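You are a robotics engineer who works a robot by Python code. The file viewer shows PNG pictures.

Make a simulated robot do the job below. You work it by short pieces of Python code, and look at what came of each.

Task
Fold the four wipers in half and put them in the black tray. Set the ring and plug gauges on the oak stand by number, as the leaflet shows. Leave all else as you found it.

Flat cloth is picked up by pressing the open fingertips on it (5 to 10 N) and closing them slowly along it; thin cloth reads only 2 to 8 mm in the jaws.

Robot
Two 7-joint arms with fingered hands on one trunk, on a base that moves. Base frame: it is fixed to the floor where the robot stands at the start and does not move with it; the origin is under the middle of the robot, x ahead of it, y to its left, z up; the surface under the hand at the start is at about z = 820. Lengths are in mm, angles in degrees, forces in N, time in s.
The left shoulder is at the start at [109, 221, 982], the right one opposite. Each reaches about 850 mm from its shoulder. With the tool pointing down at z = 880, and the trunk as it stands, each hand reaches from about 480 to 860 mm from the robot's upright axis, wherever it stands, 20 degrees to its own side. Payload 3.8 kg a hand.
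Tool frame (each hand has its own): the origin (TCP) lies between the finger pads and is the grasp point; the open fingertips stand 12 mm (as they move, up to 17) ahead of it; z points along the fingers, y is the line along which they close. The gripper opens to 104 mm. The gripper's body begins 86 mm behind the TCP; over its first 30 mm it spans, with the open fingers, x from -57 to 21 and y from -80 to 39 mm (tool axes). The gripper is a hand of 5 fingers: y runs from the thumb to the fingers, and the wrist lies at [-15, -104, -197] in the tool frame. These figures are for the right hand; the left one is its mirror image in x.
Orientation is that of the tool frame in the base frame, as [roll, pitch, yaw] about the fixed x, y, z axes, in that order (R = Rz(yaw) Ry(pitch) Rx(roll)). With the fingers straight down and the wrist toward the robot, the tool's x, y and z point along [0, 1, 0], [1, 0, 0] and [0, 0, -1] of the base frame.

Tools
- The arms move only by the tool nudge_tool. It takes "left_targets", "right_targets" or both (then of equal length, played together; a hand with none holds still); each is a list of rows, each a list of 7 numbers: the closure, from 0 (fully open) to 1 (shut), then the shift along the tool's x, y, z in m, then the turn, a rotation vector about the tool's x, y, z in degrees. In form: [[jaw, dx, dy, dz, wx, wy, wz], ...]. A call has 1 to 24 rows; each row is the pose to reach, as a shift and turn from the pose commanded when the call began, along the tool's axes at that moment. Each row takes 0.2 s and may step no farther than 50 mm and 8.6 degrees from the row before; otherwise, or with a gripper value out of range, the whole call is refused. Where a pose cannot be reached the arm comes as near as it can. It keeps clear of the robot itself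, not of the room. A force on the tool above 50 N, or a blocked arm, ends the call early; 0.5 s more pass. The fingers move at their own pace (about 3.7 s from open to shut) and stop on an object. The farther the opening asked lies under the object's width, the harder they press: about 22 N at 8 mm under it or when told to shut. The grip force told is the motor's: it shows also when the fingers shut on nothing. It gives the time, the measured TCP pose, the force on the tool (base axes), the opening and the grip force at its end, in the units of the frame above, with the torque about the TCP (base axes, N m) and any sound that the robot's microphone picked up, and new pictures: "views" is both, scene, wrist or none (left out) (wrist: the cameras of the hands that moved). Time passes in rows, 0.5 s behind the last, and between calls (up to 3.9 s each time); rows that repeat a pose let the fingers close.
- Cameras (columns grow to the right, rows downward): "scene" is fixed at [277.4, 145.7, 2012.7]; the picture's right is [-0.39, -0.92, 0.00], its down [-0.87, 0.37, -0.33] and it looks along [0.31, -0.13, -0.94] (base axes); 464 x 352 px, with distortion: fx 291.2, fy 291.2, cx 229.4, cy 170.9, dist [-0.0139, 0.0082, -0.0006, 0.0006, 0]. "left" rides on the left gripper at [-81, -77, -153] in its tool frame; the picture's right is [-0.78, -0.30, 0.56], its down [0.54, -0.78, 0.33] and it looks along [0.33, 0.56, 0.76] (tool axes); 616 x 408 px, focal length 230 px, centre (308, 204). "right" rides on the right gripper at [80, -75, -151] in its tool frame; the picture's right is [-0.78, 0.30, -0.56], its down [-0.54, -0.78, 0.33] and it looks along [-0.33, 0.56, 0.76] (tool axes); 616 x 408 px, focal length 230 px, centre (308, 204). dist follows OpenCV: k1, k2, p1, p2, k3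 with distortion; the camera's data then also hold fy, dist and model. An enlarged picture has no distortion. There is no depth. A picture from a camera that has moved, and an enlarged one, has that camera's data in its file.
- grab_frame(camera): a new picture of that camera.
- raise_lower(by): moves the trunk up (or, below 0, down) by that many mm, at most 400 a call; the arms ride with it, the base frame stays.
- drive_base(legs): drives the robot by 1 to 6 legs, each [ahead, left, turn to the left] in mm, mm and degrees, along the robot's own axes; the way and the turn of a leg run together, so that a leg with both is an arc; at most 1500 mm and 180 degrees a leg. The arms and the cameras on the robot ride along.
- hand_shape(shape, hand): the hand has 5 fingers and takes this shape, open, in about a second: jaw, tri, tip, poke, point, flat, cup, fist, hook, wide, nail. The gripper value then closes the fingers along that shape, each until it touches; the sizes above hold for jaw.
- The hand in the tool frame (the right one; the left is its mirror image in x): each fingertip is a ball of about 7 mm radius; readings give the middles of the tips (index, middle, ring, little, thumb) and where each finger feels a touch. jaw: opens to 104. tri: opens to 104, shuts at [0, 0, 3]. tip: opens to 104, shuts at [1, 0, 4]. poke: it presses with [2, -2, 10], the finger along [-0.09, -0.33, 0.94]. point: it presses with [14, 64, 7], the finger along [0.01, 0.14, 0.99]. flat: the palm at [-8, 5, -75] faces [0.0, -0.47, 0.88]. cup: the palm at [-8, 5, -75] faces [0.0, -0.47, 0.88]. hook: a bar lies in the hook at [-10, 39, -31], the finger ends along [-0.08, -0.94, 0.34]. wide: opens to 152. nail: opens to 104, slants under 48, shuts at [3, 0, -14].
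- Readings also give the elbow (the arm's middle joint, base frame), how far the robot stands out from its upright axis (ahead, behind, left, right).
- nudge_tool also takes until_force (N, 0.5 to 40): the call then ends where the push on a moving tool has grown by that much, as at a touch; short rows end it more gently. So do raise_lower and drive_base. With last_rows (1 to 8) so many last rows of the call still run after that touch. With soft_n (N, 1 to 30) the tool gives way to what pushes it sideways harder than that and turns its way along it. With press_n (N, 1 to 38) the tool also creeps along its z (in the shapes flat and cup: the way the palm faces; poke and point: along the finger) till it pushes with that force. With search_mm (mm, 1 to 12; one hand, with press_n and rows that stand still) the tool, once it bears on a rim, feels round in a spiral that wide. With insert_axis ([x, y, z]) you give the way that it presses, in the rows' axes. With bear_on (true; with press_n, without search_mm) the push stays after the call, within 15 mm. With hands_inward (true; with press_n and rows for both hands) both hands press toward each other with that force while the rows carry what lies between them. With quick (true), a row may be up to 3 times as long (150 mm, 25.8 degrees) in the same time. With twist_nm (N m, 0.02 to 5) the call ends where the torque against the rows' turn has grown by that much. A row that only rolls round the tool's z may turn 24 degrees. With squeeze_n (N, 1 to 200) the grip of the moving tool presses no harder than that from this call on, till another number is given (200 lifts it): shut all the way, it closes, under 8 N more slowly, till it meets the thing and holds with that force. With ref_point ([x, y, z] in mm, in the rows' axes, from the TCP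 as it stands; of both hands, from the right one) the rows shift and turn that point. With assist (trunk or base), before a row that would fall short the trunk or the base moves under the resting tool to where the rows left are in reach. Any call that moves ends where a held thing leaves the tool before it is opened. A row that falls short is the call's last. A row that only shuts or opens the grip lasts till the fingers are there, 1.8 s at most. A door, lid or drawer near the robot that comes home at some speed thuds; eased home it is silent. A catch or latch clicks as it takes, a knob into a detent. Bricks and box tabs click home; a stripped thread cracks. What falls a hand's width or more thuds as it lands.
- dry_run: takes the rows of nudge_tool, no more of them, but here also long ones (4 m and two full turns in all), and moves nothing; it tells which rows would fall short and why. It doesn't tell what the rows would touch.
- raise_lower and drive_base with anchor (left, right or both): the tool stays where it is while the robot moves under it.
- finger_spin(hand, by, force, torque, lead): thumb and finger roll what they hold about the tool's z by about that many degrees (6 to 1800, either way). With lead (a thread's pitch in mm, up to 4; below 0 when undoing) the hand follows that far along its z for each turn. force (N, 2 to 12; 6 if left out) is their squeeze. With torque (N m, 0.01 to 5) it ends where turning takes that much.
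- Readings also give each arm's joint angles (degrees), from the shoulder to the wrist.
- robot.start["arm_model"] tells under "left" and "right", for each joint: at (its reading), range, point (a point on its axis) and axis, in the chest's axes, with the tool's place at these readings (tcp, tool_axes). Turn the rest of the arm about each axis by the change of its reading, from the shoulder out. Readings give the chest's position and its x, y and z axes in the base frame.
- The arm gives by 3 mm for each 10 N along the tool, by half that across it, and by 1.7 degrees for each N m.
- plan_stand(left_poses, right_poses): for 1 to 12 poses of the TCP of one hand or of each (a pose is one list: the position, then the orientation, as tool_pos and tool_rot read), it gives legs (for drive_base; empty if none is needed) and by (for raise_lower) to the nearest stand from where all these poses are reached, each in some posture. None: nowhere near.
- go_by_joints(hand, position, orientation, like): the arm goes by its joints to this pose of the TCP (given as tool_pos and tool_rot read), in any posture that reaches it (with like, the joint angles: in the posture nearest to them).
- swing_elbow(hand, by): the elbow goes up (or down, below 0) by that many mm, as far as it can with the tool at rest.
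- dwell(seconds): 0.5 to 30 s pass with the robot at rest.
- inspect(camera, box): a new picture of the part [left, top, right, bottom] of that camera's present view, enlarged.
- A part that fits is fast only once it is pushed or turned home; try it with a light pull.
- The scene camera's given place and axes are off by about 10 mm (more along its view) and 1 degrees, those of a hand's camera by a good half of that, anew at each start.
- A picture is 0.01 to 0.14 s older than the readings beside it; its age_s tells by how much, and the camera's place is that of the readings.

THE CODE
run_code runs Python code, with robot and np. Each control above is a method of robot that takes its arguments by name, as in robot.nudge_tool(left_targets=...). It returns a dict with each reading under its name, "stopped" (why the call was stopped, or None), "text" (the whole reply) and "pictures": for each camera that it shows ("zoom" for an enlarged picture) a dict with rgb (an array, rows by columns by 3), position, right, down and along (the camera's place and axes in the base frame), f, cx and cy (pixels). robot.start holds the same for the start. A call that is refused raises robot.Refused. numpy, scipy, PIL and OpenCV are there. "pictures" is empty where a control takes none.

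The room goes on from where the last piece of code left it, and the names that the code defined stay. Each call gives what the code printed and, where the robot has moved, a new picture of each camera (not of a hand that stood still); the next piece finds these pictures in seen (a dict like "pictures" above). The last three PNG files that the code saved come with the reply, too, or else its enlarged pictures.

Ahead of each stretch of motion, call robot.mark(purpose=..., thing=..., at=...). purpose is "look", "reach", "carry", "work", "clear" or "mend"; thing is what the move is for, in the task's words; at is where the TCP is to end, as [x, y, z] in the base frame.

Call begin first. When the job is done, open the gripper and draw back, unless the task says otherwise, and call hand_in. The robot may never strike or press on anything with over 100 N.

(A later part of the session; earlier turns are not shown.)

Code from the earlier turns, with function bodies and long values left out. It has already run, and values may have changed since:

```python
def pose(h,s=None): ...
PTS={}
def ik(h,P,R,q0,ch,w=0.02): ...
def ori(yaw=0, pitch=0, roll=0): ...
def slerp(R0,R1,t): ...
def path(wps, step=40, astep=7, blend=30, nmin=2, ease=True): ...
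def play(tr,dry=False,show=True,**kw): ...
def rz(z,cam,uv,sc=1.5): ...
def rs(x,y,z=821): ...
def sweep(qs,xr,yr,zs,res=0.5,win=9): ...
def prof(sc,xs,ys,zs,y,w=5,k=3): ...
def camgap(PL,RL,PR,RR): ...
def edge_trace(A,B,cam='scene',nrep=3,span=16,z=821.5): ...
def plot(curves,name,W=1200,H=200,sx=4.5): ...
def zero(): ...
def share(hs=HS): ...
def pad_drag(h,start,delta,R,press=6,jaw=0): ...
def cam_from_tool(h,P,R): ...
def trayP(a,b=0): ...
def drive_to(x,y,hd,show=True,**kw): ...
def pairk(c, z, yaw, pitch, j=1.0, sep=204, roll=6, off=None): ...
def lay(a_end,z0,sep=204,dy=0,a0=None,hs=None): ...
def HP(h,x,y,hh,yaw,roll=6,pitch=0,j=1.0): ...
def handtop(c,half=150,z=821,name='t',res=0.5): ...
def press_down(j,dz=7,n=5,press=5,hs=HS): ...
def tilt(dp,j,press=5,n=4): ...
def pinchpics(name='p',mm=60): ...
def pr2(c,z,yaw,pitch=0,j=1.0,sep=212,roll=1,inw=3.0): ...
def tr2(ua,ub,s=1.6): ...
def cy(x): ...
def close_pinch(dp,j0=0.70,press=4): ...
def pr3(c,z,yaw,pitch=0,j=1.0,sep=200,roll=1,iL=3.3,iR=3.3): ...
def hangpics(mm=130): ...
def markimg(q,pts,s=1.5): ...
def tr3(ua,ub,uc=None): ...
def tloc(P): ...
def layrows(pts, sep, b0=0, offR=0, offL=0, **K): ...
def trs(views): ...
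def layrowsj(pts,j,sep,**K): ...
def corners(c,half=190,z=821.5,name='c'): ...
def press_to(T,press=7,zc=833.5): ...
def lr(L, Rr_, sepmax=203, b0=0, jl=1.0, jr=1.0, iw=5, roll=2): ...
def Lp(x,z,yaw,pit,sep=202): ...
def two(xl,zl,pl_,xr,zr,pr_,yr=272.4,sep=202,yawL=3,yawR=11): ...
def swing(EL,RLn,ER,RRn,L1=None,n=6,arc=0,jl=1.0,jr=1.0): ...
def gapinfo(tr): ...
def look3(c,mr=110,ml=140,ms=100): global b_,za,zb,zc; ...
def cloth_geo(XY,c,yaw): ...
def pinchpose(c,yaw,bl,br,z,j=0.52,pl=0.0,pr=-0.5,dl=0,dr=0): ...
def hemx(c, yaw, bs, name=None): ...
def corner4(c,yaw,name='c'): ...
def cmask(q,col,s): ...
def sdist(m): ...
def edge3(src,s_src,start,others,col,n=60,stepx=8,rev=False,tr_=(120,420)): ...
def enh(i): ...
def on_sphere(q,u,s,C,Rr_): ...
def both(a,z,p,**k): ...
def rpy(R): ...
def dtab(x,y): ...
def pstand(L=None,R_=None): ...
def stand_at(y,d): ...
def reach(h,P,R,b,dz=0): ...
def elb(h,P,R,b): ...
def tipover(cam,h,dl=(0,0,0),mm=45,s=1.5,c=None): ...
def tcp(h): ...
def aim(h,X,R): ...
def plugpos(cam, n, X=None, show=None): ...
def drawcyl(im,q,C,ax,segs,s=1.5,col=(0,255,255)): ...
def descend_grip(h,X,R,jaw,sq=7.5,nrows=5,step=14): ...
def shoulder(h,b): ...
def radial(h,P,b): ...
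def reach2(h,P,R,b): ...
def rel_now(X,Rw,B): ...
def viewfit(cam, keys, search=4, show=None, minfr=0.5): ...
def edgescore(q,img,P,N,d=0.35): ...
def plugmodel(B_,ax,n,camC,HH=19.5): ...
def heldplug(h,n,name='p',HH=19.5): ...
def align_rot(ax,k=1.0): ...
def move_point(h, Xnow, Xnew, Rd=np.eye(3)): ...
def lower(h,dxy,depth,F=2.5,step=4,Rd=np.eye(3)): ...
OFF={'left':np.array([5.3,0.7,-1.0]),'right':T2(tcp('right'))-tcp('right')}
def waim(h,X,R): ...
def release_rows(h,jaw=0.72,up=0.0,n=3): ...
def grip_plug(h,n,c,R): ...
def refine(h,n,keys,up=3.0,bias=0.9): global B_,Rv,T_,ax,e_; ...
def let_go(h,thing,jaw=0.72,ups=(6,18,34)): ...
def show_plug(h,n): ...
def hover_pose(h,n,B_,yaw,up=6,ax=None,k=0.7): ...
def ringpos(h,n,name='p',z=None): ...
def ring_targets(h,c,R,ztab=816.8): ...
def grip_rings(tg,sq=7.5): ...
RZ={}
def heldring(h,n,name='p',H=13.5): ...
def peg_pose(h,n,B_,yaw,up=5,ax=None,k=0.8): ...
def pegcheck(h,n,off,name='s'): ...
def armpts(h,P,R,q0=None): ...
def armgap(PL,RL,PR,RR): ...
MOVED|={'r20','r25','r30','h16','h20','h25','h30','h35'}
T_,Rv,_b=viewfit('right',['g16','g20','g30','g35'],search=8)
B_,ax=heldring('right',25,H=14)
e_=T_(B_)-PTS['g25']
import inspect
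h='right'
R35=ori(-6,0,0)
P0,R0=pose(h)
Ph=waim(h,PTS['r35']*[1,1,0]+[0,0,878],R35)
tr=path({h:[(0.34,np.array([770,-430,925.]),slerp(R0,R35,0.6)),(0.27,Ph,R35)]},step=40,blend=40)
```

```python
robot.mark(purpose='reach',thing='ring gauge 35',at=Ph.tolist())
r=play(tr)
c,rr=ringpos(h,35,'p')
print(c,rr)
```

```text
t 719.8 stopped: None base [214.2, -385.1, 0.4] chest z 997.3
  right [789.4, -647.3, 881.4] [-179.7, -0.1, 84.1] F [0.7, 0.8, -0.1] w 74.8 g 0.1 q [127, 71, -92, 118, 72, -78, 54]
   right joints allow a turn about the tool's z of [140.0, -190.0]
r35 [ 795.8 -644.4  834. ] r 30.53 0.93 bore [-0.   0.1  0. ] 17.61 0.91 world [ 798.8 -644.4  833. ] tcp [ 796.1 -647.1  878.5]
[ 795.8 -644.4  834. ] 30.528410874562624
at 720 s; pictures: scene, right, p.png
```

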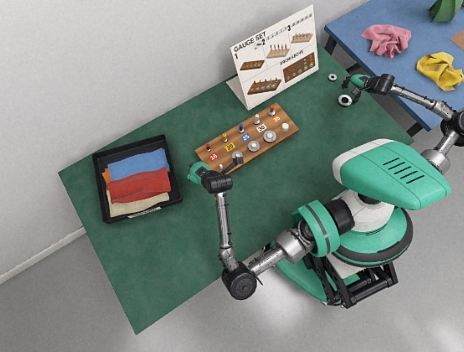

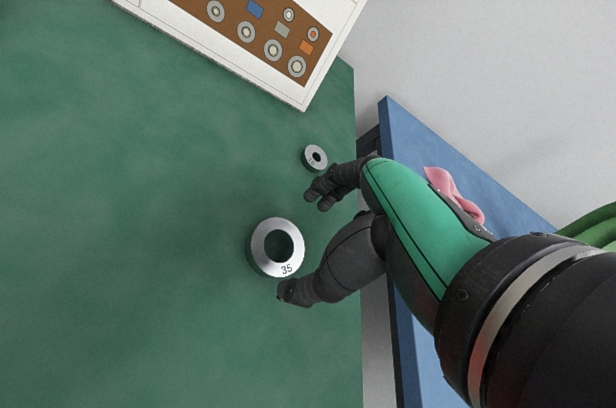

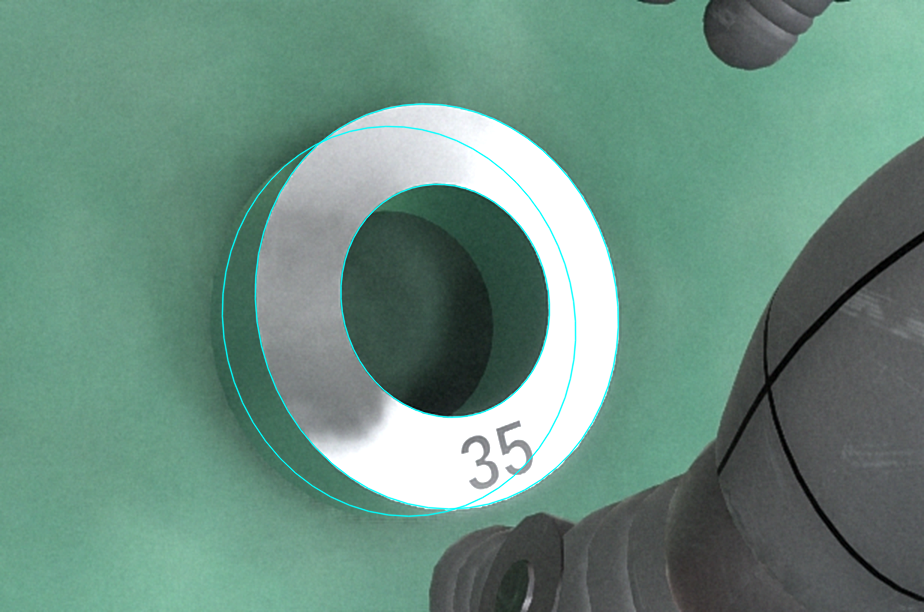

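```python
r=grip_rings({h:(c,R35,35,0.27)})
print(RZ)
B,a=heldring(h,35,'p',H=17.5)
print(B,a)
```

```text
descent None [array([ 788.3, -643.4,  832.8])]
t 724.8 stopped: None base [214.2, -385.1, 0.4] chest z 997.8
  right [788.7, -643.5, 832.8] [179.9, -0.1, 84.1] F [1.4, 0.4, 0.2] w 53.2 g 7.8 q [124, 72, -97, 120, 66, -72, 59]
   left_mean force [0.0, 1.16, 0.22]
   right_mean force [1.18, 0.57, 0.2]
   right_touch [[6.4, 30.3, 4.2], [-8.3, 28.2, 4.8], None, None, [-0.2, -28.6, 2.7]]
   right joints allow a turn about the tool's z of [140.0, -200.0]
right [[9.1, 34.2, 3.8], [-7.6, 34.1, 4.3], [0.4, -34.3, 3.8]]
{20: np.float64(0.26777955482884863), 25: np.float64(1.2184849674672478), 30: np.float64(3.6362736722556974), 35: np.float64(4.0048509163328845)}
ring fit [-0.7 -0.7  1.7 -0.2  0.1] top [ 794.7 -644.   835.7] tilt [-0.4  0.3]
[ 794.9 -644.1  818.2] [-0.  0.  1.]
at 725 s; pictures: scene, right, p.png
```

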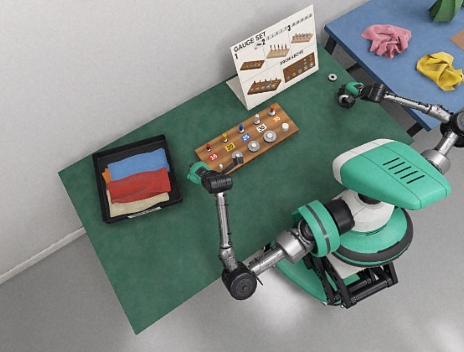

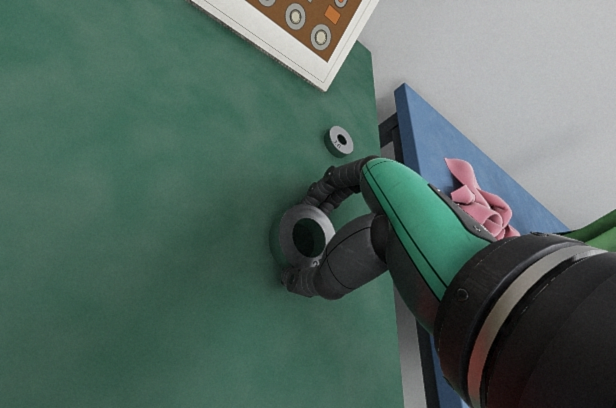

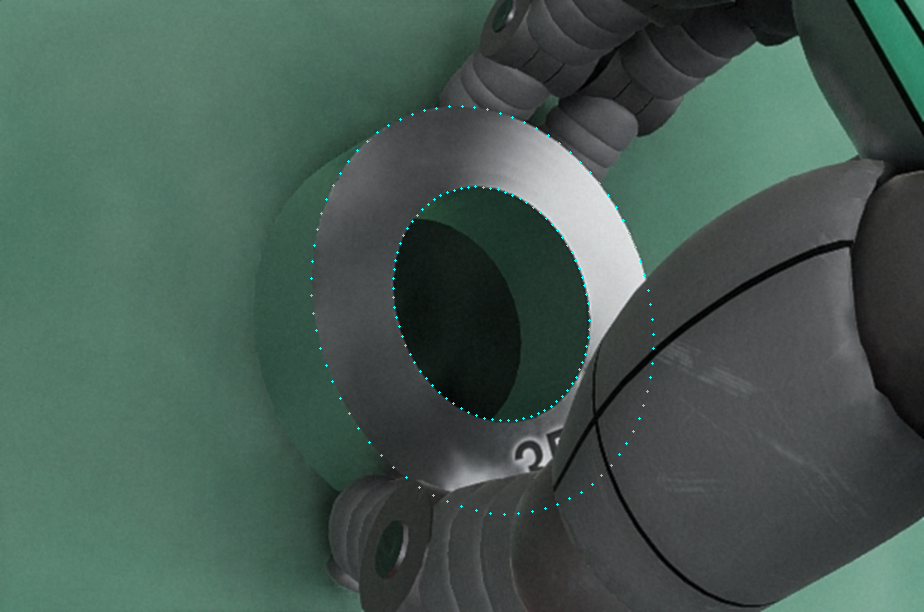

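```python
OFF[h]=np.array([4.5,0.5,-0.7])
P0,R0=pose(h)
for yaw in (15,22,30):
    PH,RH=peg_pose(h,35,B,yaw,6.5)
    tr=path({h:[(1.0,P0+[0,0,14],R0),(1.0,P0+[-3,25,75],R0),(1.0,np.array([PH[0]+3,PH[1]-70,918]),slerp(R0,RH,0.9)),(1.0,PH+[0,0,14],RH),(1.0,PH,RH)]},step=32,blend=20)
    print(yaw,PH,len(tr[h])); play(tr,dry=True)
    try: print(ik(h,PH,RH))
    except Exception as ex: print('ik',ex)
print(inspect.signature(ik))
```

```text
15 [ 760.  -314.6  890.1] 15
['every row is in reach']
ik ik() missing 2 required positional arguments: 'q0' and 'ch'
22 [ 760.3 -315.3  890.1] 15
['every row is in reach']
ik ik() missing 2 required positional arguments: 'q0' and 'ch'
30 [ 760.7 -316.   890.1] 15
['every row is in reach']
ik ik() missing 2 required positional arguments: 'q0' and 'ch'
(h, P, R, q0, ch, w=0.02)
at 725 s; pictures: scene
```

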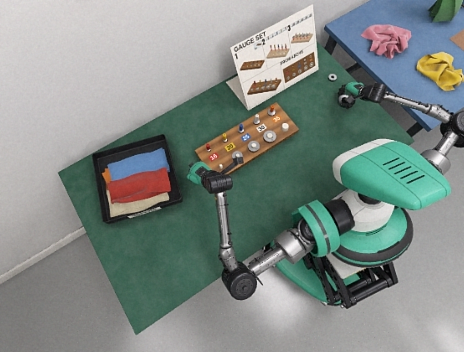

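```python
PH,RH=peg_pose(h,35,B,22,6.5)
tr=path({h:[(1.0,P0+[0,0,14],R0),(1.0,P0+[-3,25,65],R0),(1.0,np.array([PH[0]+3,PH[1]-70,915]),slerp(R0,RH,0.9)),(1.0,PH+[0,0,12],RH),(1.0,PH,RH)]},step=30,blend=20)
robot.mark(purpose='carry',thing='ring gauge 35',at=PH.tolist())
r=play(tr,squeeze_n=13)
B_,ax=heldring(h,35,'p',H=17.5)
print(B_,ax)
```

```text
t 728.2 stopped: None base [214.2, -385.1, 0.4] chest z 996.9
  right [761.3, -315.1, 888.1] [-179.6, 0.1, 111.8] F [0.5, 0.6, -2.5] w 50.5 g 12.7 q [128, 22, -91, 104, 74, -74, 64]
   right_touch [[6.9, 28.3, 4.3], [-8.4, 29.2, 3.9], None, None, [0.3, -28.9, 3.2]]
   right joints allow a turn about the tool's z of [120.0, -140.0]
ring fit [-0.9 -0.7  1.5  0.   0.6] top [ 766.2 -312.5  890.7] tilt [0.1 1.1]
[ 766.2 -312.9  873.2] [0. 0. 1.]
at 728 s; pictures: scene, right, p.png
```

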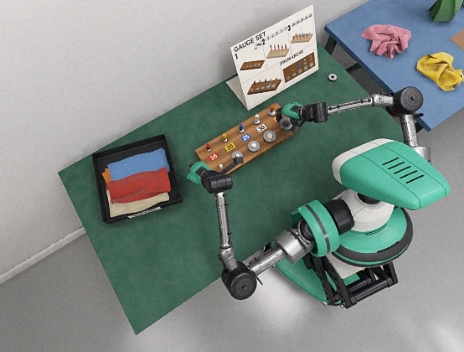

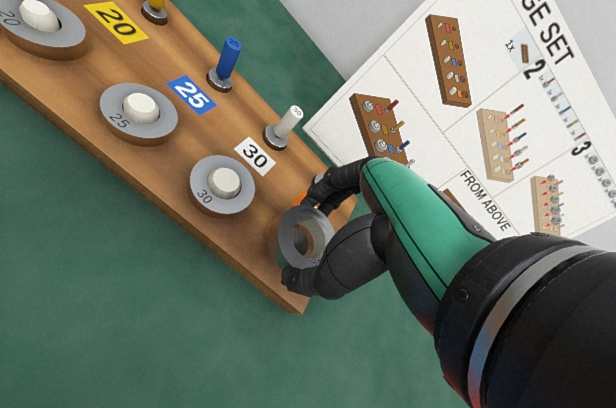

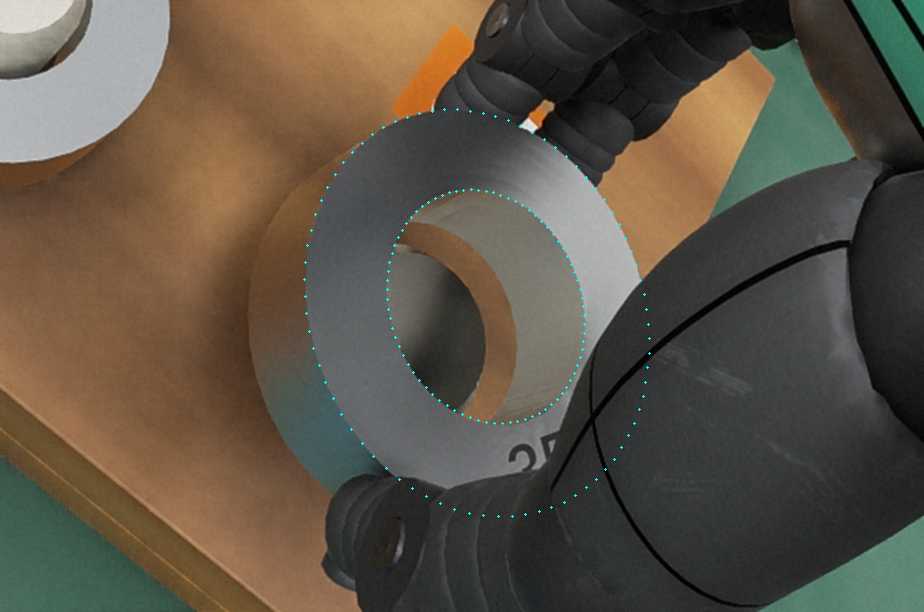

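```python
T_,Rv,_b=viewfit(h,['g20','g25','g30'],search=8)
e_=T_(B_)-PTS['g35']
print(e_,T_(B_)-B_)
pegcheck(h,35,T_(B_)-B_)
```

```text
right [('g25', np.float64(1.0), [-4.1, 0.1], np.True_), ('g30', np.float64(1.0), [-3.9, -0.4], np.True_)] 
   fit [3.96, 0.58, -0.79, -0.01, -0.09, -0.05] res 0.3
[-0.1  0.   4.3] [ 4.2  0.5 -0.6]
at 728 s; pictures: s.png
```

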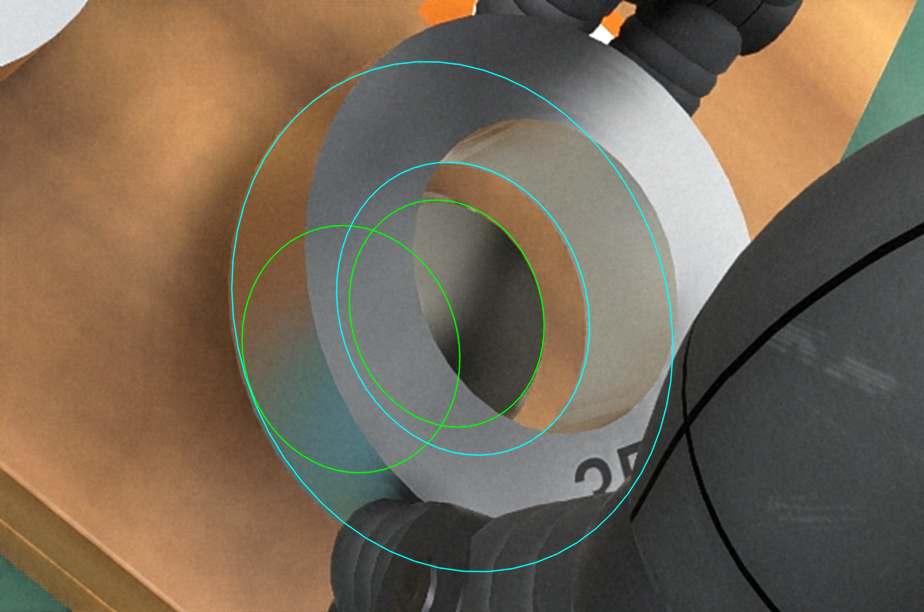

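```python
OFF[h]=T_(B_)-B_
robot.mark(purpose='carry',thing='ring gauge 35',at=[761,-315,861])
r=lower(h,-e_[:2],33,F=3.2,step=4.5)
print(tcp(h))
```

```text
t 730.6 stopped: stopped in row 9 (right hand): the force on the tool changed by as much as was asked; the commanded pose now lies on the row's line, as far along as the tool got base [214.2, -385.1, 0.4] chest z 996.9
  right [761.8, -314.8, 860.3] [-179.8, 0.0, 111.9] F [0.8, 0.9, -1.0] w 50.5 g 13.3 q [125, 23, -92, 105, 71, -73, 66]
   right_touch [[7.5, 28.7, 3.3], [-8.0, 28.6, 4.2], None, None, [0.3, -28.6, 2.0]]
   right joints allow a turn about the tool's z of [120.0, -140.0]
   stopped in row 9 (right hand) the force on the tool changed by as much as was asked; the commanded pose now lies on the row's line, as far along as the tool got
went [  0.5   0.3 -27.8] [[7.5, 28.7, 3.3], [-8.0, 28.6, 4.2], None, None, [0.3, -28.6, 2.0]]
[ 767.6 -311.5  857.5]
at 731 s; pictures: scene, right
```

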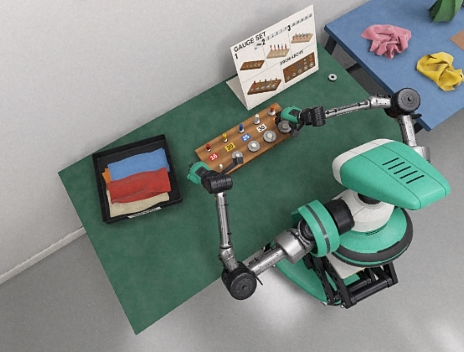

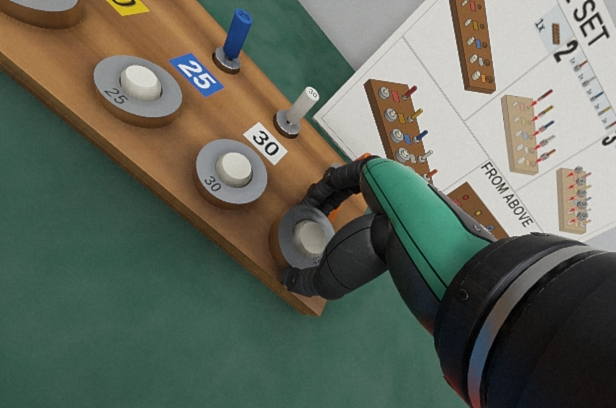

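```python
r=let_go(h,'ring gauge 35',jaw=0.31,ups=(6,20,42))
MOVED.add('r35') if isinstance(MOVED,set) else MOVED.append('r35')
print(pose(h), MOVED)
```

```text
released None
(array([ 760.8, -314.7,  902.3]), array([[-0.4,  0.9, -0. ],
       [ 0.9,  0.4, -0. ],
       [-0. , -0. , -1. ]])) {'r25', 'r30', 'h20', 'h35', 'h25', 'h30', 'h16', 'r35', 'r20'}
at 733 s; pictures: scene, right
```

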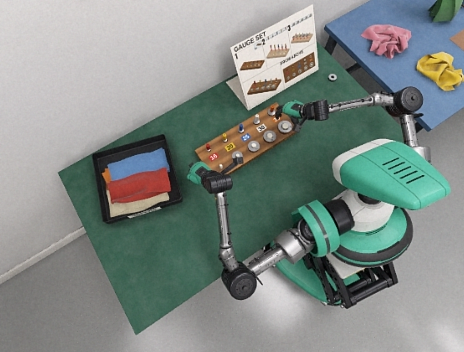

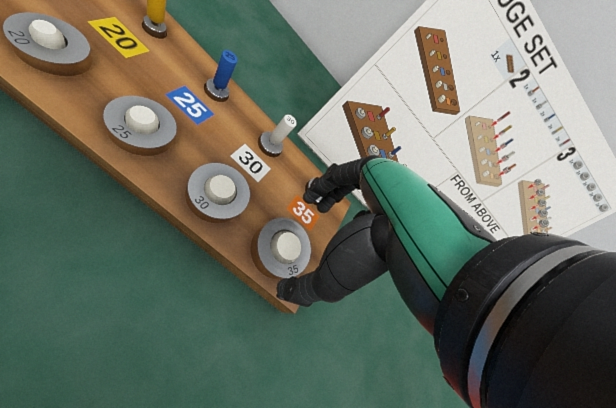

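```python
OFF[h]=np.array([2.5,1,-1])
R16=ori(-6,0,0)
P0,R0=pose(h)
Ph=waim(h,PTS['r16']*[1,1,0]+[0,0,872],R16)
tr=path({h:[(0.36,np.array([790,-400,912.]),slerp(R0,R16,0.3)),(0.49,Ph,R16)]},step=38,blend=40)
d=play(tr,dry=True)
print(d if not isinstance(d,dict) else '', Ph)
```

```text
['every row is in reach']
None [ 927.3 -660.2  875.8]
at 733 s; pictures: scene
```

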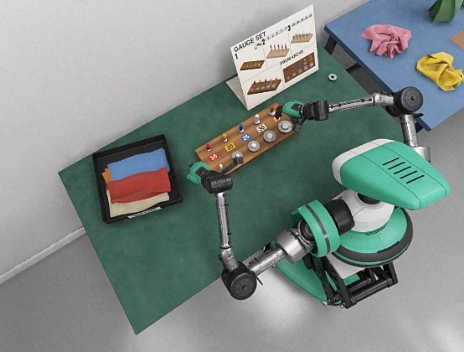

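```python
robot.mark(purpose='reach',thing='ring gauge 16',at=Ph.tolist())
r=play(tr)
c,rr=ringpos(h,16,'p')
print(c,rr)
```

```text
t 736.4 stopped: None base [214.2, -385.1, 0.4] chest z 997.9
  right [928.0, -660.3, 876.5] [179.6, -0.2, 84.0] F [0.8, 0.7, 0.2] w 52.4 g 0.1 q [123, 51, -93, 83, 73, -68, 41]
   right joints allow a turn about the tool's z of [100.0, -80.0]
r16 [ 936.  -659.5  830. ] r 19.16 1.0 bore [0. 0. 0.] 7.92 1.0 world [ 938.5 -658.5  829. ] tcp [ 934.7 -660.1  873.7]
[ 936.  -659.5  830. ] 19.163942307856022
at 736 s; pictures: scene, right, p.png
```

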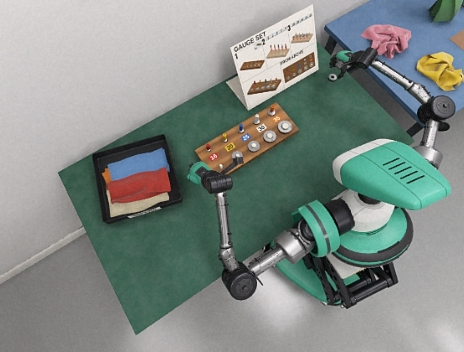

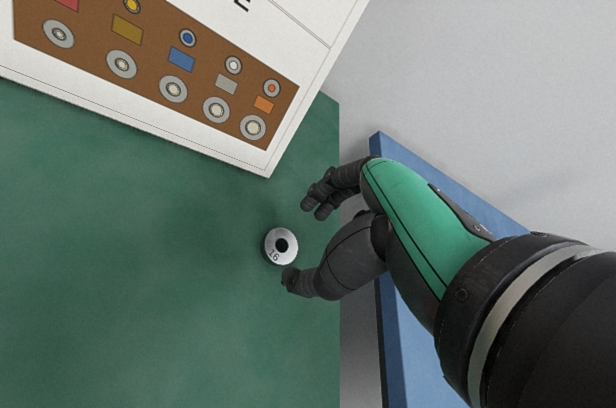

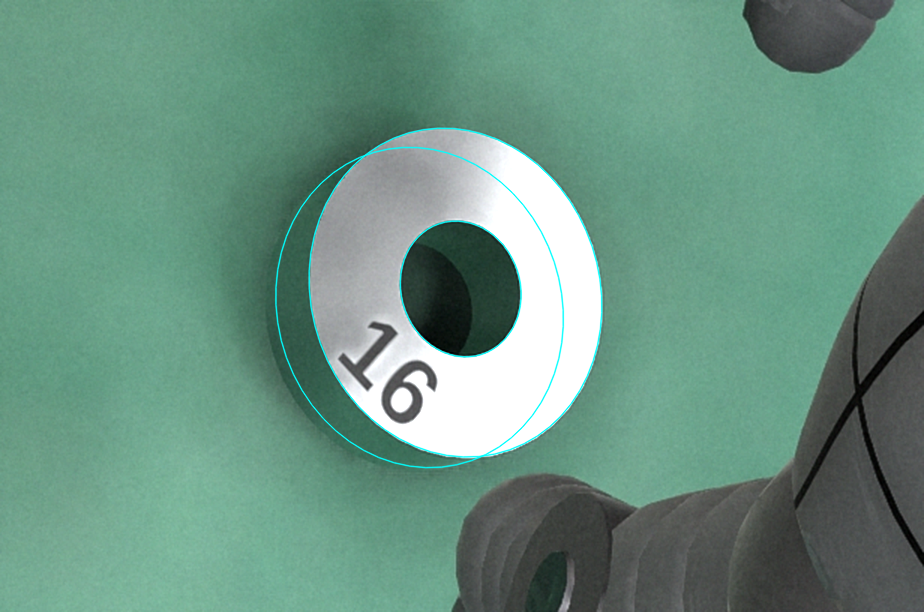

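```python
r=grip_rings({h:(c,R16,16,0.49)})
print(RZ)
B,a=heldring(h,16,'p',H=12)
print(B,a)
```

```text
descent None [array([ 928.3, -657.9,  832.5])]
t 741.2 stopped: None base [214.2, -385.1, 0.4] chest z 997.9
  right [928.5, -657.8, 832.8] [180.0, 0.0, 84.0] F [1.3, 1.0, 0.2] w 31.3 g 5.1 q [119, 52, -94, 84, 70, -65, 44]
   left_mean force [-0.47, 0.8, 0.14]
   right_mean force [1.28, 0.77, 0.21]
   right_touch [[5.9, 16.2, 3.7], [-7.5, 17.6, 4.5], None, None, [-0.7, -20.0, 3.0]]
   right joints allow a turn about the tool's z of [100.0, -80.0]
right [[9.5, 19.7, 4.4], [-8.2, 23.0, 4.7], [-0.8, -25.1, 3.2]]
{20: np.float64(0.26777955482884863), 25: np.float64(1.2184849674672478), 30: np.float64(3.6362736722556974), 35: np.float64(4.0048509163328845), 16: np.float64(0.017941071665063646)}
ring fit [-2.7 -1.6  0.8  0.1  0.1] top [ 932.5 -659.2  830.8] tilt [0.2 0.3]
[ 932.5 -659.3  818.8] [0. 0. 1.]
at 741 s; pictures: scene, right, p.png
```

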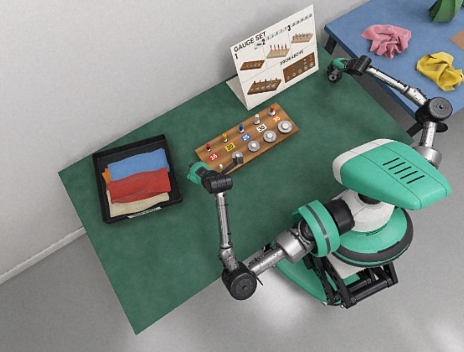

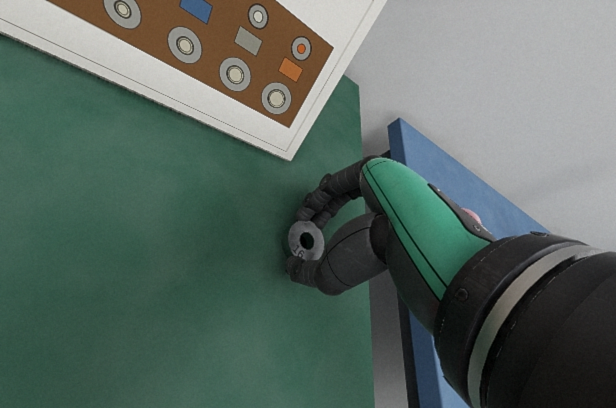

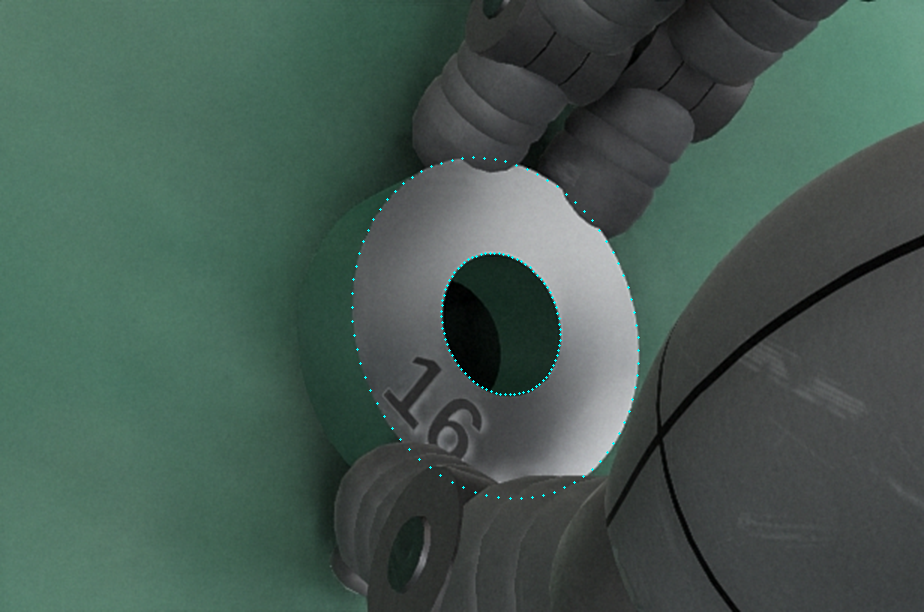

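```python
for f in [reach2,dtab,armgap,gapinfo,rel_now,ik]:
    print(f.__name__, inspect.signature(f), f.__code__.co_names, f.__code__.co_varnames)
OFF[h]=np.array([4.5,0.5,-0.7])
P0,R0=pose(h)
for yaw in (35,45,55,65):
    PH,RH=peg_pose(h,16,B,yaw,6.5)
    def rp(P,R):
        from scipy.spatial.transform import Rotation as Ro
        return list(P)+list(Ro.from_matrix(R).as_euler('xyz',degrees=True))
    o=robot.plan_stand(right_poses=[rp(PH,RH),rp(PH-[0,0,32],RH),rp(PH+[0,0,35],RH)])
    print(yaw,PH,o['text'] if isinstance(o,dict) else o)
print(dtab(214.2,-385.1))
```

```text
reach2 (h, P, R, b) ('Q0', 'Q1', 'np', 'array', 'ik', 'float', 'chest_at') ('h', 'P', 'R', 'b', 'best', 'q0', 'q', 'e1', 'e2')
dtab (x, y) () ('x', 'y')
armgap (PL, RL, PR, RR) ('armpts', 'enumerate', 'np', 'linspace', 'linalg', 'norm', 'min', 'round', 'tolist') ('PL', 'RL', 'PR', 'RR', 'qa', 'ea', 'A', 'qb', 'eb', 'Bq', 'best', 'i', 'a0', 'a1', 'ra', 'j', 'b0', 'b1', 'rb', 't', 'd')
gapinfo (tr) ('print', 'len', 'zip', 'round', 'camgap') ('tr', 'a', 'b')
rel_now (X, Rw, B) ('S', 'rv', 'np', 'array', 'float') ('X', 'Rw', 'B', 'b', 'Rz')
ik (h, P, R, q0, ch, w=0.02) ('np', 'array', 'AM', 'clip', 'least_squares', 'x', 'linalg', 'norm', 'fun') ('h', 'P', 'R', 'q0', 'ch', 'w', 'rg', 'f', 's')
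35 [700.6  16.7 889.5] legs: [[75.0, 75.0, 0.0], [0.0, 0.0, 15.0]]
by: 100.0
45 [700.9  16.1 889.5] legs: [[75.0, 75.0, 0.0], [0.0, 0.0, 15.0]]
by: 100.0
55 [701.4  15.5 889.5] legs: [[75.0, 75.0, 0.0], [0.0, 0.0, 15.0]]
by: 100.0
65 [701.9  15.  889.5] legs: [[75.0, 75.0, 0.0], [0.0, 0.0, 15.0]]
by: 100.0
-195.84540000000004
at 741 s; pictures: scene
```

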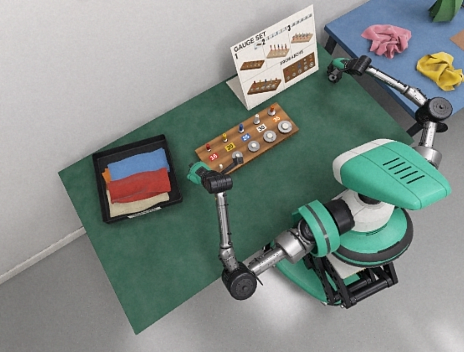

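```python
for b in [(214.2,-385.1,0.4),(214.2,-385.1,12),(214.2,-385.1,20),(214.2,-385.1,26),(210,-340,18),(200,-290,12)]:
    for yaw in (38,48,58):
        PH,RH=peg_pose(h,16,B,yaw,6.5)
        print(b,round(dtab(*b[:2])),yaw,[reach2(h,P,RH,b) for P in (PH+[0,0,35],PH-[0,0,30])])
print(robot.start['arm_model']['right'] if False else [ (j['range']) for j in robot.start['arm_model']['right']['joints']] if 'joints' in robot.start['arm_model']['right'] else robot.start['arm_model']['right'].keys())
print({k:v for k,v in r.items() if 'out' in k or 'stand' in k} if isinstance(r,dict) else type(r))
```

```text
(214.2, -385.1, 0.4) -196 38 [(array([130.4, -21. , -90. ,  64.5,  77.9, -54.1,  57.4]), np.float64(38.930238711460845), np.float64(14.069338176094993)), (array([119.2, -21. , -90. ,  66.6,  65.9, -54.5,  59.7]), np.float64(38.06307543269262), np.float64(13.58160114730507))]
(214.2, -385.1, 0.4) -196 48 [(array([129.8, -21. , -90. ,  62.5,  82.7, -50.8,  45.1]), np.float64(35.204693560566874), np.float64(12.588076382048397)), (array([119. , -21. , -90. ,  64.7,  70.8, -50.8,  47.6]), np.float64(34.17088955207916), np.float64(12.001469163710768))]
(214.2, -385.1, 0.4) -196 58 [(array([129.2, -21. , -90. ,  60.4,  89. , -48. ,  31.6]), np.float64(32.80549628926409), np.float64(11.67921284085316)), (array([118.8, -21. , -90. ,  62.5,  77.4, -47.5,  34.1]), np.float64(31.59608612951787), np.float64(10.990889741381318))]
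(214.2, -385.1, 12) -196 38 [(array([130.7, -21. , -89.8,  53. ,  80.5, -69.3,  52.8]), np.float64(5.830900120788569), np.float64(2.4082364179097837)), (array([121.3, -21. , -89.8,  55.8,  70.4, -68.7,  56.1]), np.float64(3.4828628531280317), np.float64(1.421273739462843))]
(214.2, -385.1, 12) -196 48 [(array([130.1, -21. , -89.5,  50.3,  85.4, -66.3,  40.1]), np.float64(2.081035748022826), np.float64(0.8570339070989291)), (array([119.4, -20.6, -87.3,  53.8,  72.7, -66.2,  43.2]), np.float64(0.02519551091253175), np.float64(0.009146577884530192))]
(214.2, -385.1, 12) -196 58 [(array([126. , -21. , -83.6,  47.6,  84.7, -66.6,  26.3]), np.float64(0.06209879749530901), np.float64(0.025063219931456476)), (array([107. , -21. , -69.9,  53.8,  58.2, -71.7,  26.8]), np.float64(0.010478588055154043), np.float64(0.0063137241877808566))]
(214.2, -385.1, 20) -196 38 [(array([113.7, -13.7, -67.8,  61.1,  52.3, -87.8,  51.2]), np.float64(0.0036616013868648488), np.float64(0.003133510931321175)), (array([106.9, -11.2, -72.5,  66.2,  48.6, -84.1,  55. ]), np.float64(0.0027428357672101187), np.float64(0.002370851592380389))]
(214.2, -385.1, 20) -196 48 [(array([112.9, -11.1, -67.1,  62.9,  56.3, -83.6,  41.7]), np.float64(0.0037021415479305255), np.float64(0.0033389057473147007)), (array([106.4,  -8.5, -72. ,  67.9,  52.8, -79.3,  45.2]), np.float64(0.0025247831982645264), np.float64(0.002521119570783352))]
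(214.2, -385.1, 20) -196 58 [(array([111.9,  -9.4, -65.8,  63.1,  60.6, -80.2,  30.8]), np.float64(0.004357489339993976), np.float64(0.0039493303828920644)), (array([105.7,  -6.6, -70.9,  68.1,  57.4, -75.3,  34. ]), np.float64(0.002934336282695602), np.float64(0.0031516516042286538))]
(214.2, -385.1, 26) -196 38 [(array([112.8,  -3.4, -68.6,  70.8,  53.1, -91.1,  55.5]), np.float64(0.003135401256171273), np.float64(0.0020647403536114472)), (array([106.3,  -1.1, -72.8,  75.3,  49.1, -87.1,  59. ]), np.float64(0.0032315519076362756), np.float64(0.00163027189686337))]
(214.2, -385.1, 26) -196 48 [(array([112.1,  -0.8, -68. ,  72.4,  57. , -86.4,  46.1]), np.float64(0.0027037543605739475), np.float64(0.0021952987152819574)), (array([106. ,   1.7, -72.4,  76.9,  53.1, -81.8,  49.4]), np.float64(0.002607313763045269), np.float64(0.0016176543583744287))]
(214.2, -385.1, 26) -196 58 [(array([111.1,   1.1, -66.8,  72.7,  61.3, -82.4,  35.5]), np.float64(0.0025634538185135953), np.float64(0.00271313465479422)), (array([105.3,   3.7, -71.5,  77.2,  57.7, -77.3,  38.5]), np.float64(0.0021121098811746324), np.float64(0.002129389495641446))]
(210, -340, 18) -192 38 [(array([112.9,  -6.8, -68.8,  72.6,  54.9, -89.7,  53.5]), np.float64(0.0031086027111431186), np.float64(0.002171356756860174)), (array([106.4,  -4.5, -73.4,  77.1,  50.6, -85.6,  56.8]), np.float64(0.0031078180665925015), np.float64(0.0017022566376931113))]
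(210, -340, 18) -192 48 [(array([112.1,  -4.3, -68.1,  73.8,  58.9, -85.1,  43.7]), np.float64(0.002709843539145411), np.float64(0.002385400609528334)), (array([106. ,  -1.9, -72.9,  78.3,  54.8, -80.5,  46.9]), np.float64(0.0024632970299901685), np.float64(0.0017928028179300549))]
(210, -340, 18) -192 58 [(array([111. ,  -2.7, -66.7,  73.6,  63.2, -81.4,  32.7]), np.float64(0.0027198476890357257), np.float64(0.002985801496298806)), (array([105.2,  -0.1, -71.8,  78.1,  59.5, -76.2,  35.6]), np.float64(0.002091665941385031), np.float64(0.0024150342960452035))]
(200, -290, 12) -193 38 [(array([112.6,  -5.7, -68.9,  77.1,  57.3, -88.6,  51.5]), np.float64(0.003181289480992272), np.float64(0.0020276646303183676)), (array([106.3,  -3.4, -73.8,  81.5,  52.7, -84.4,  54.7]), np.float64(0.003218734016817967), np.float64(0.0015750669840049007))]
(200, -290, 12) -193 48 [(array([111.8,  -3.5, -68.1,  77.8,  61.3, -84.2,  41.3]), np.float64(0.002718363965959269), np.float64(0.002333816873209196)), (array([105.8,  -1.1, -73.2,  82.1,  57. , -79.3,  44.3]), np.float64(0.0025219960650274464), np.float64(0.0017747203576115407))]
(200, -290, 12) -193 58 [(array([110.5,  -2.2, -66.6,  77.1,  65.6, -80.8,  29.9]), np.float64(0.002690951718893193), np.float64(0.0030253003425516523)), (array([104.9,   0.4, -71.9,  81.4,  61.8, -75.4,  32.5]), np.float64(0.0021516684860110728), np.float64(0.0025278402748487687))]
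dict_keys(['at', 'range', 'point', 'axis', 'slides', 'tcp', 'tool_axes'])
{"right joints allow a turn about the tool's z of": [100.0, -80.0], 'stands out': [770.0, 390.0, 570.0, 500.0]}
at 741 s; pictures: none, as the robot has not moved
```

```python
P0,R0=pose(h)
Rm=ori(14,0,0)
Pm=np.array([778,-440,935.])
tr=path({h:[(1.0,P0+[0,0,14],R0),(1.0,P0+[-18,22,70],R0),(1.0,Pm,Rm)]},step=32,blend=22)
play(tr,dry=True)
robot.mark(purpose='carry',thing='ring gauge 16',at=[701,16,889])
r=play(tr,squeeze_n=11)
B1,a1=heldring(h,16,'p',H=12)
print(B1,a1)
```

```text
['every row is in reach']
t 744.0 stopped: None base [214.2, -385.1, 0.4] chest z 996.7
  right [778.3, -440.0, 934.3] [-179.8, -0.2, 103.8] F [0.6, 0.2, -1.0] w 29.4 g 10.6 q [131, 42, -88, 110, 80, -79, 58]
   right_touch [[7.2, 15.4, 4.5], [-9.6, 17.5, 2.8], None, None, [-0.3, -18.4, 3.1]]
   right joints allow a turn about the tool's z of [130.0, -140.0]
ring fit [-1.9 -2.5  0.8  0.2 -0.1] top [ 782.7 -440.1  932.2] tilt [ 0.4 -0.2]
[ 782.6 -440.   920.2] [ 0. -0.  1.]
at 744 s; pictures: scene, right, p.png
```

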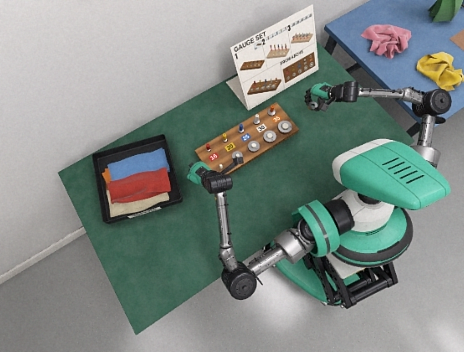

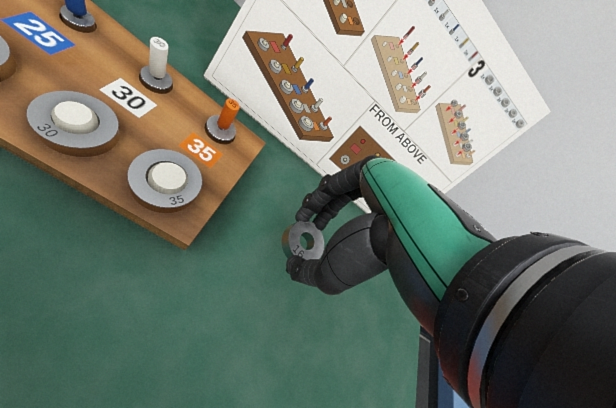

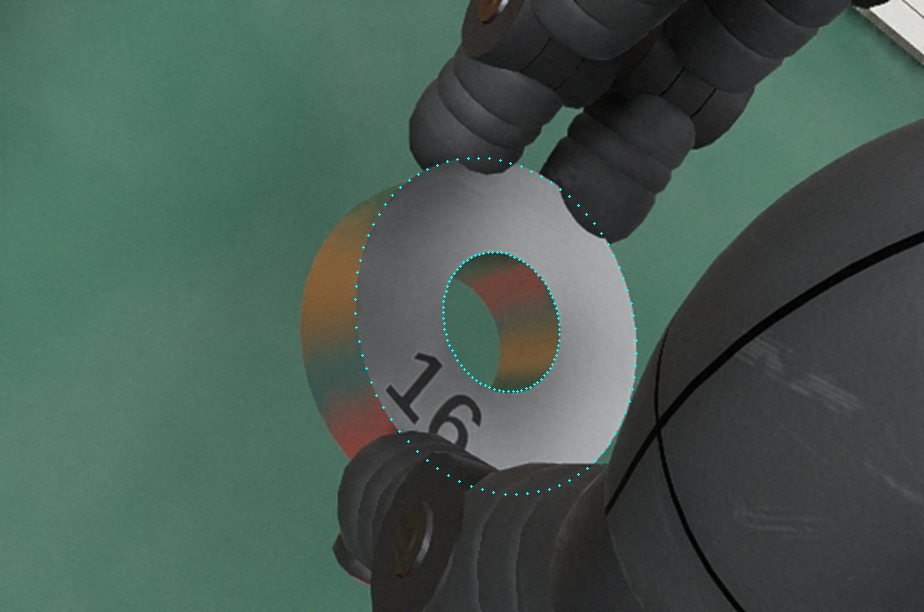

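```python
r=drive_to(214.2,-385.1,21)
print(pose(h), pose('left')[0])
```

```text
t 745.6 stopped: None base [216.0, -386.1, 21.1] chest z 996.7
  left [445.6, 217.3, 980.7] [-179.8, 0.2, 132.2] F [-0.5, 0.6, 0.3] w 67.0 g 0.1 q [114, 105, -57, 117, 86, -92, 31]
  right [762.9, -241.9, 934.8] [-180.0, 0.1, 124.2] F [0.3, 0.9, -1.0] w 29.4 g 11.4 q [131, 42, -88, 111, 79, -79, 58]
   right_touch [[6.2, 15.6, 4.7], [-9.7, 16.7, 2.2], None, None, [0.2, -18.2, 2.9]]
(array([ 762.9, -241.9,  934.8]), array([[-0.6,  0.8,  0. ],
       [ 0.8,  0.6, -0. ],
       [-0. , -0. , -1. ]])) [445.6 217.3 980.7]
at 746 s; pictures: scene, right, left
```

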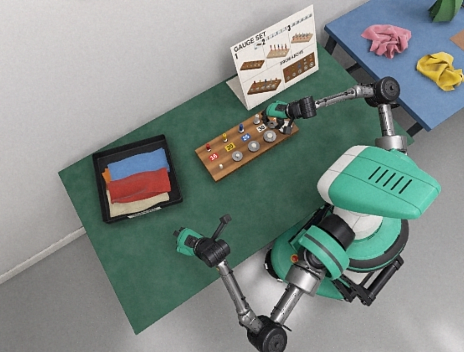

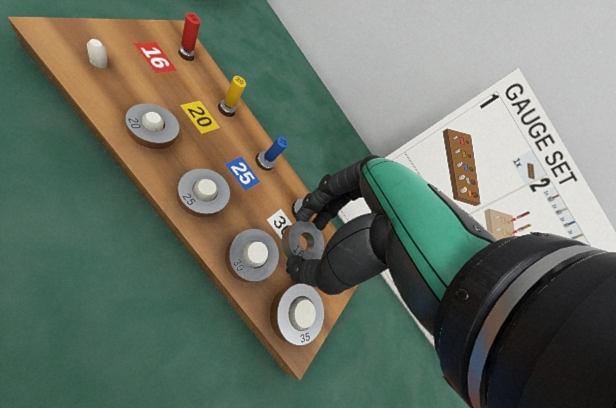

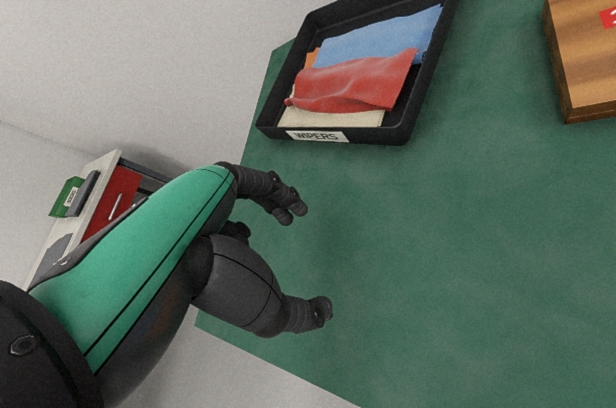

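```python
T_,Rv,_b=viewfit(h,['g16','g20','g25','g30','g35'],search=10)
B_,ax=heldring(h,16,'p',H=12)
print(T_(B_)-B_, T_(PTS['g16'])-PTS['g16'])
```

```text
right [('g16', np.float64(0.64), [-5.3, -0.7], np.True_), ('g20', np.float64(1.0), [-4.9, -0.8], np.True_), ('g25', np.float64(1.0), [-4.7, -0.9], np.True_), ('g30', np.float64(0.89), [-4.4, -1.2], np.True_), ('g35', np.float64(0.97), [-4.2, -1.5], np.True_)] 
   fit [4.4, 1.0, -0.94, 0.08, -0.1, -0.12] res 0.3
ring fit [-1.2 -3.   0.7 -0.2 -0.2] top [ 766.7 -240.4  932.7] tilt [-0.3 -0.4]
[ 4.7  1.  -0.8] [ 5.3  1.2 -0.5]
at 746 s; pictures: p.png
```

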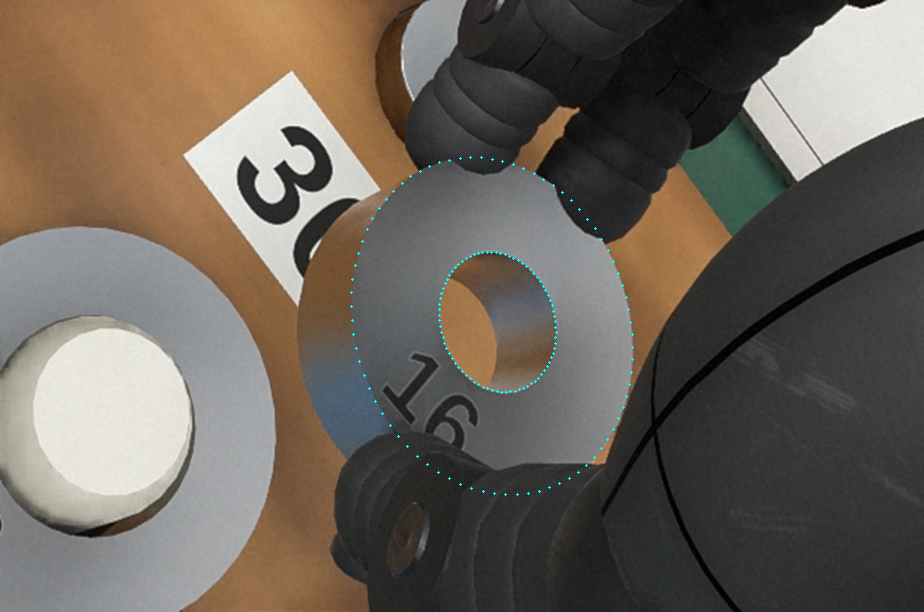

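```python
OFF[h]=np.array([5.2,1.1,-0.6])
P0,R0=pose(h)
PH,RH=peg_pose(h,16,B_,45,7)
tr=path({h:[(1.0,PH+[8,-45,28],slerp(R0,RH,0.9)),(1.0,PH+[0,0,10],RH),(1.0,PH,RH)]},step=32,blend=18)
play(tr,dry=True)
robot.mark(purpose='carry',thing='ring gauge 16',at=PH.tolist())
r=play(tr,squeeze_n=11)
B_,ax=heldring(h,16,'p',H=12)
T_,Rv,_b=viewfit(h,['g20','g25','g30'],search=8)
e_=T_(B_)-PTS['g16']
print(e_,T_(B_)-B_)
pegcheck(h,16,T_(B_)-B_)
```

```text
['every row is in reach']
t 748.3 stopped: None base [215.9, -386.0, 21.0] chest z 996.8
  right [700.2, 15.0, 889.9] [180.0, -0.1, 134.8] F [0.6, 0.6, -0.8] w 29.4 g 11.1 q [125, -6, -90, 67, 75, -71, 54]
   right_touch [[6.9, 14.3, 3.8], [-9.1, 17.5, 2.1], None, None, [-1.1, -19.5, 3.0]]
   right joints allow a turn about the tool's z of [40.0, -70.0]
ring fit [-0.4 -2.8  0.6 -0.  -0. ] top [703.9  17.5 887.6] tilt [-0. -0.]
right [('g20', np.float64(1.0), [-4.9, -1.6], np.True_)] 
   fit [3.37, 1.71, 0.94, 0.05, -0.14, 0.1] res 0.1
[-1.4  0.9  8.6] [3.8 2.1 1.2]
at 748 s; pictures: scene, right, p.png, s.png
```

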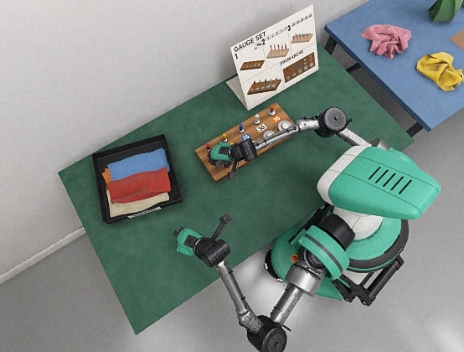

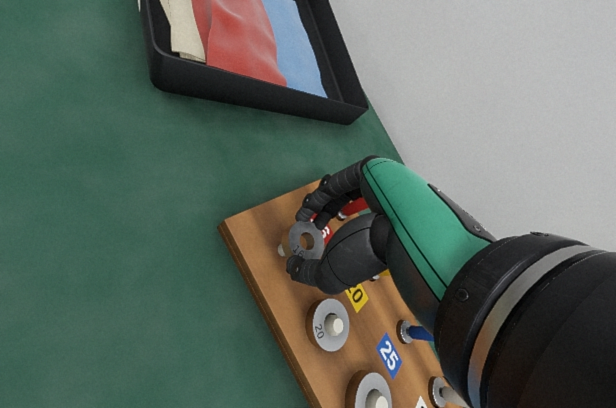

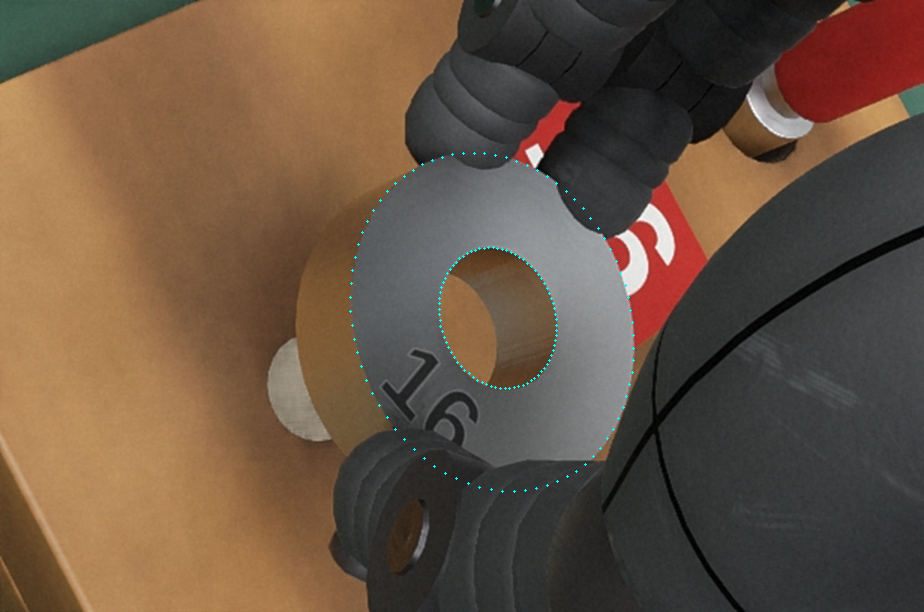

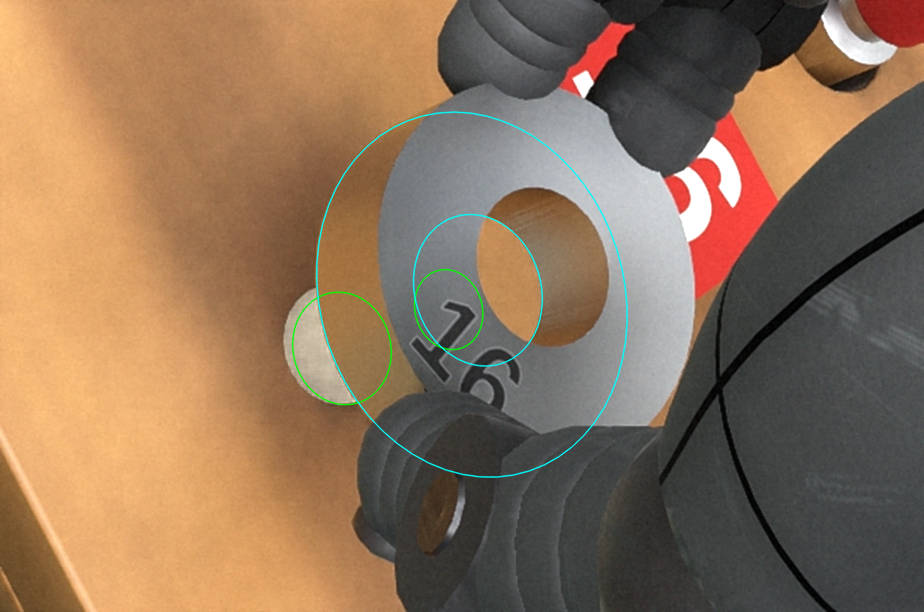

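```python
off=np.array([5.1,1.5,-0.6])
pegcheck(h,16,off)
print(B_+off-PTS['g16'])
```

```text
[-0.1  0.3  6.7]
at 748 s; pictures: s.png
```

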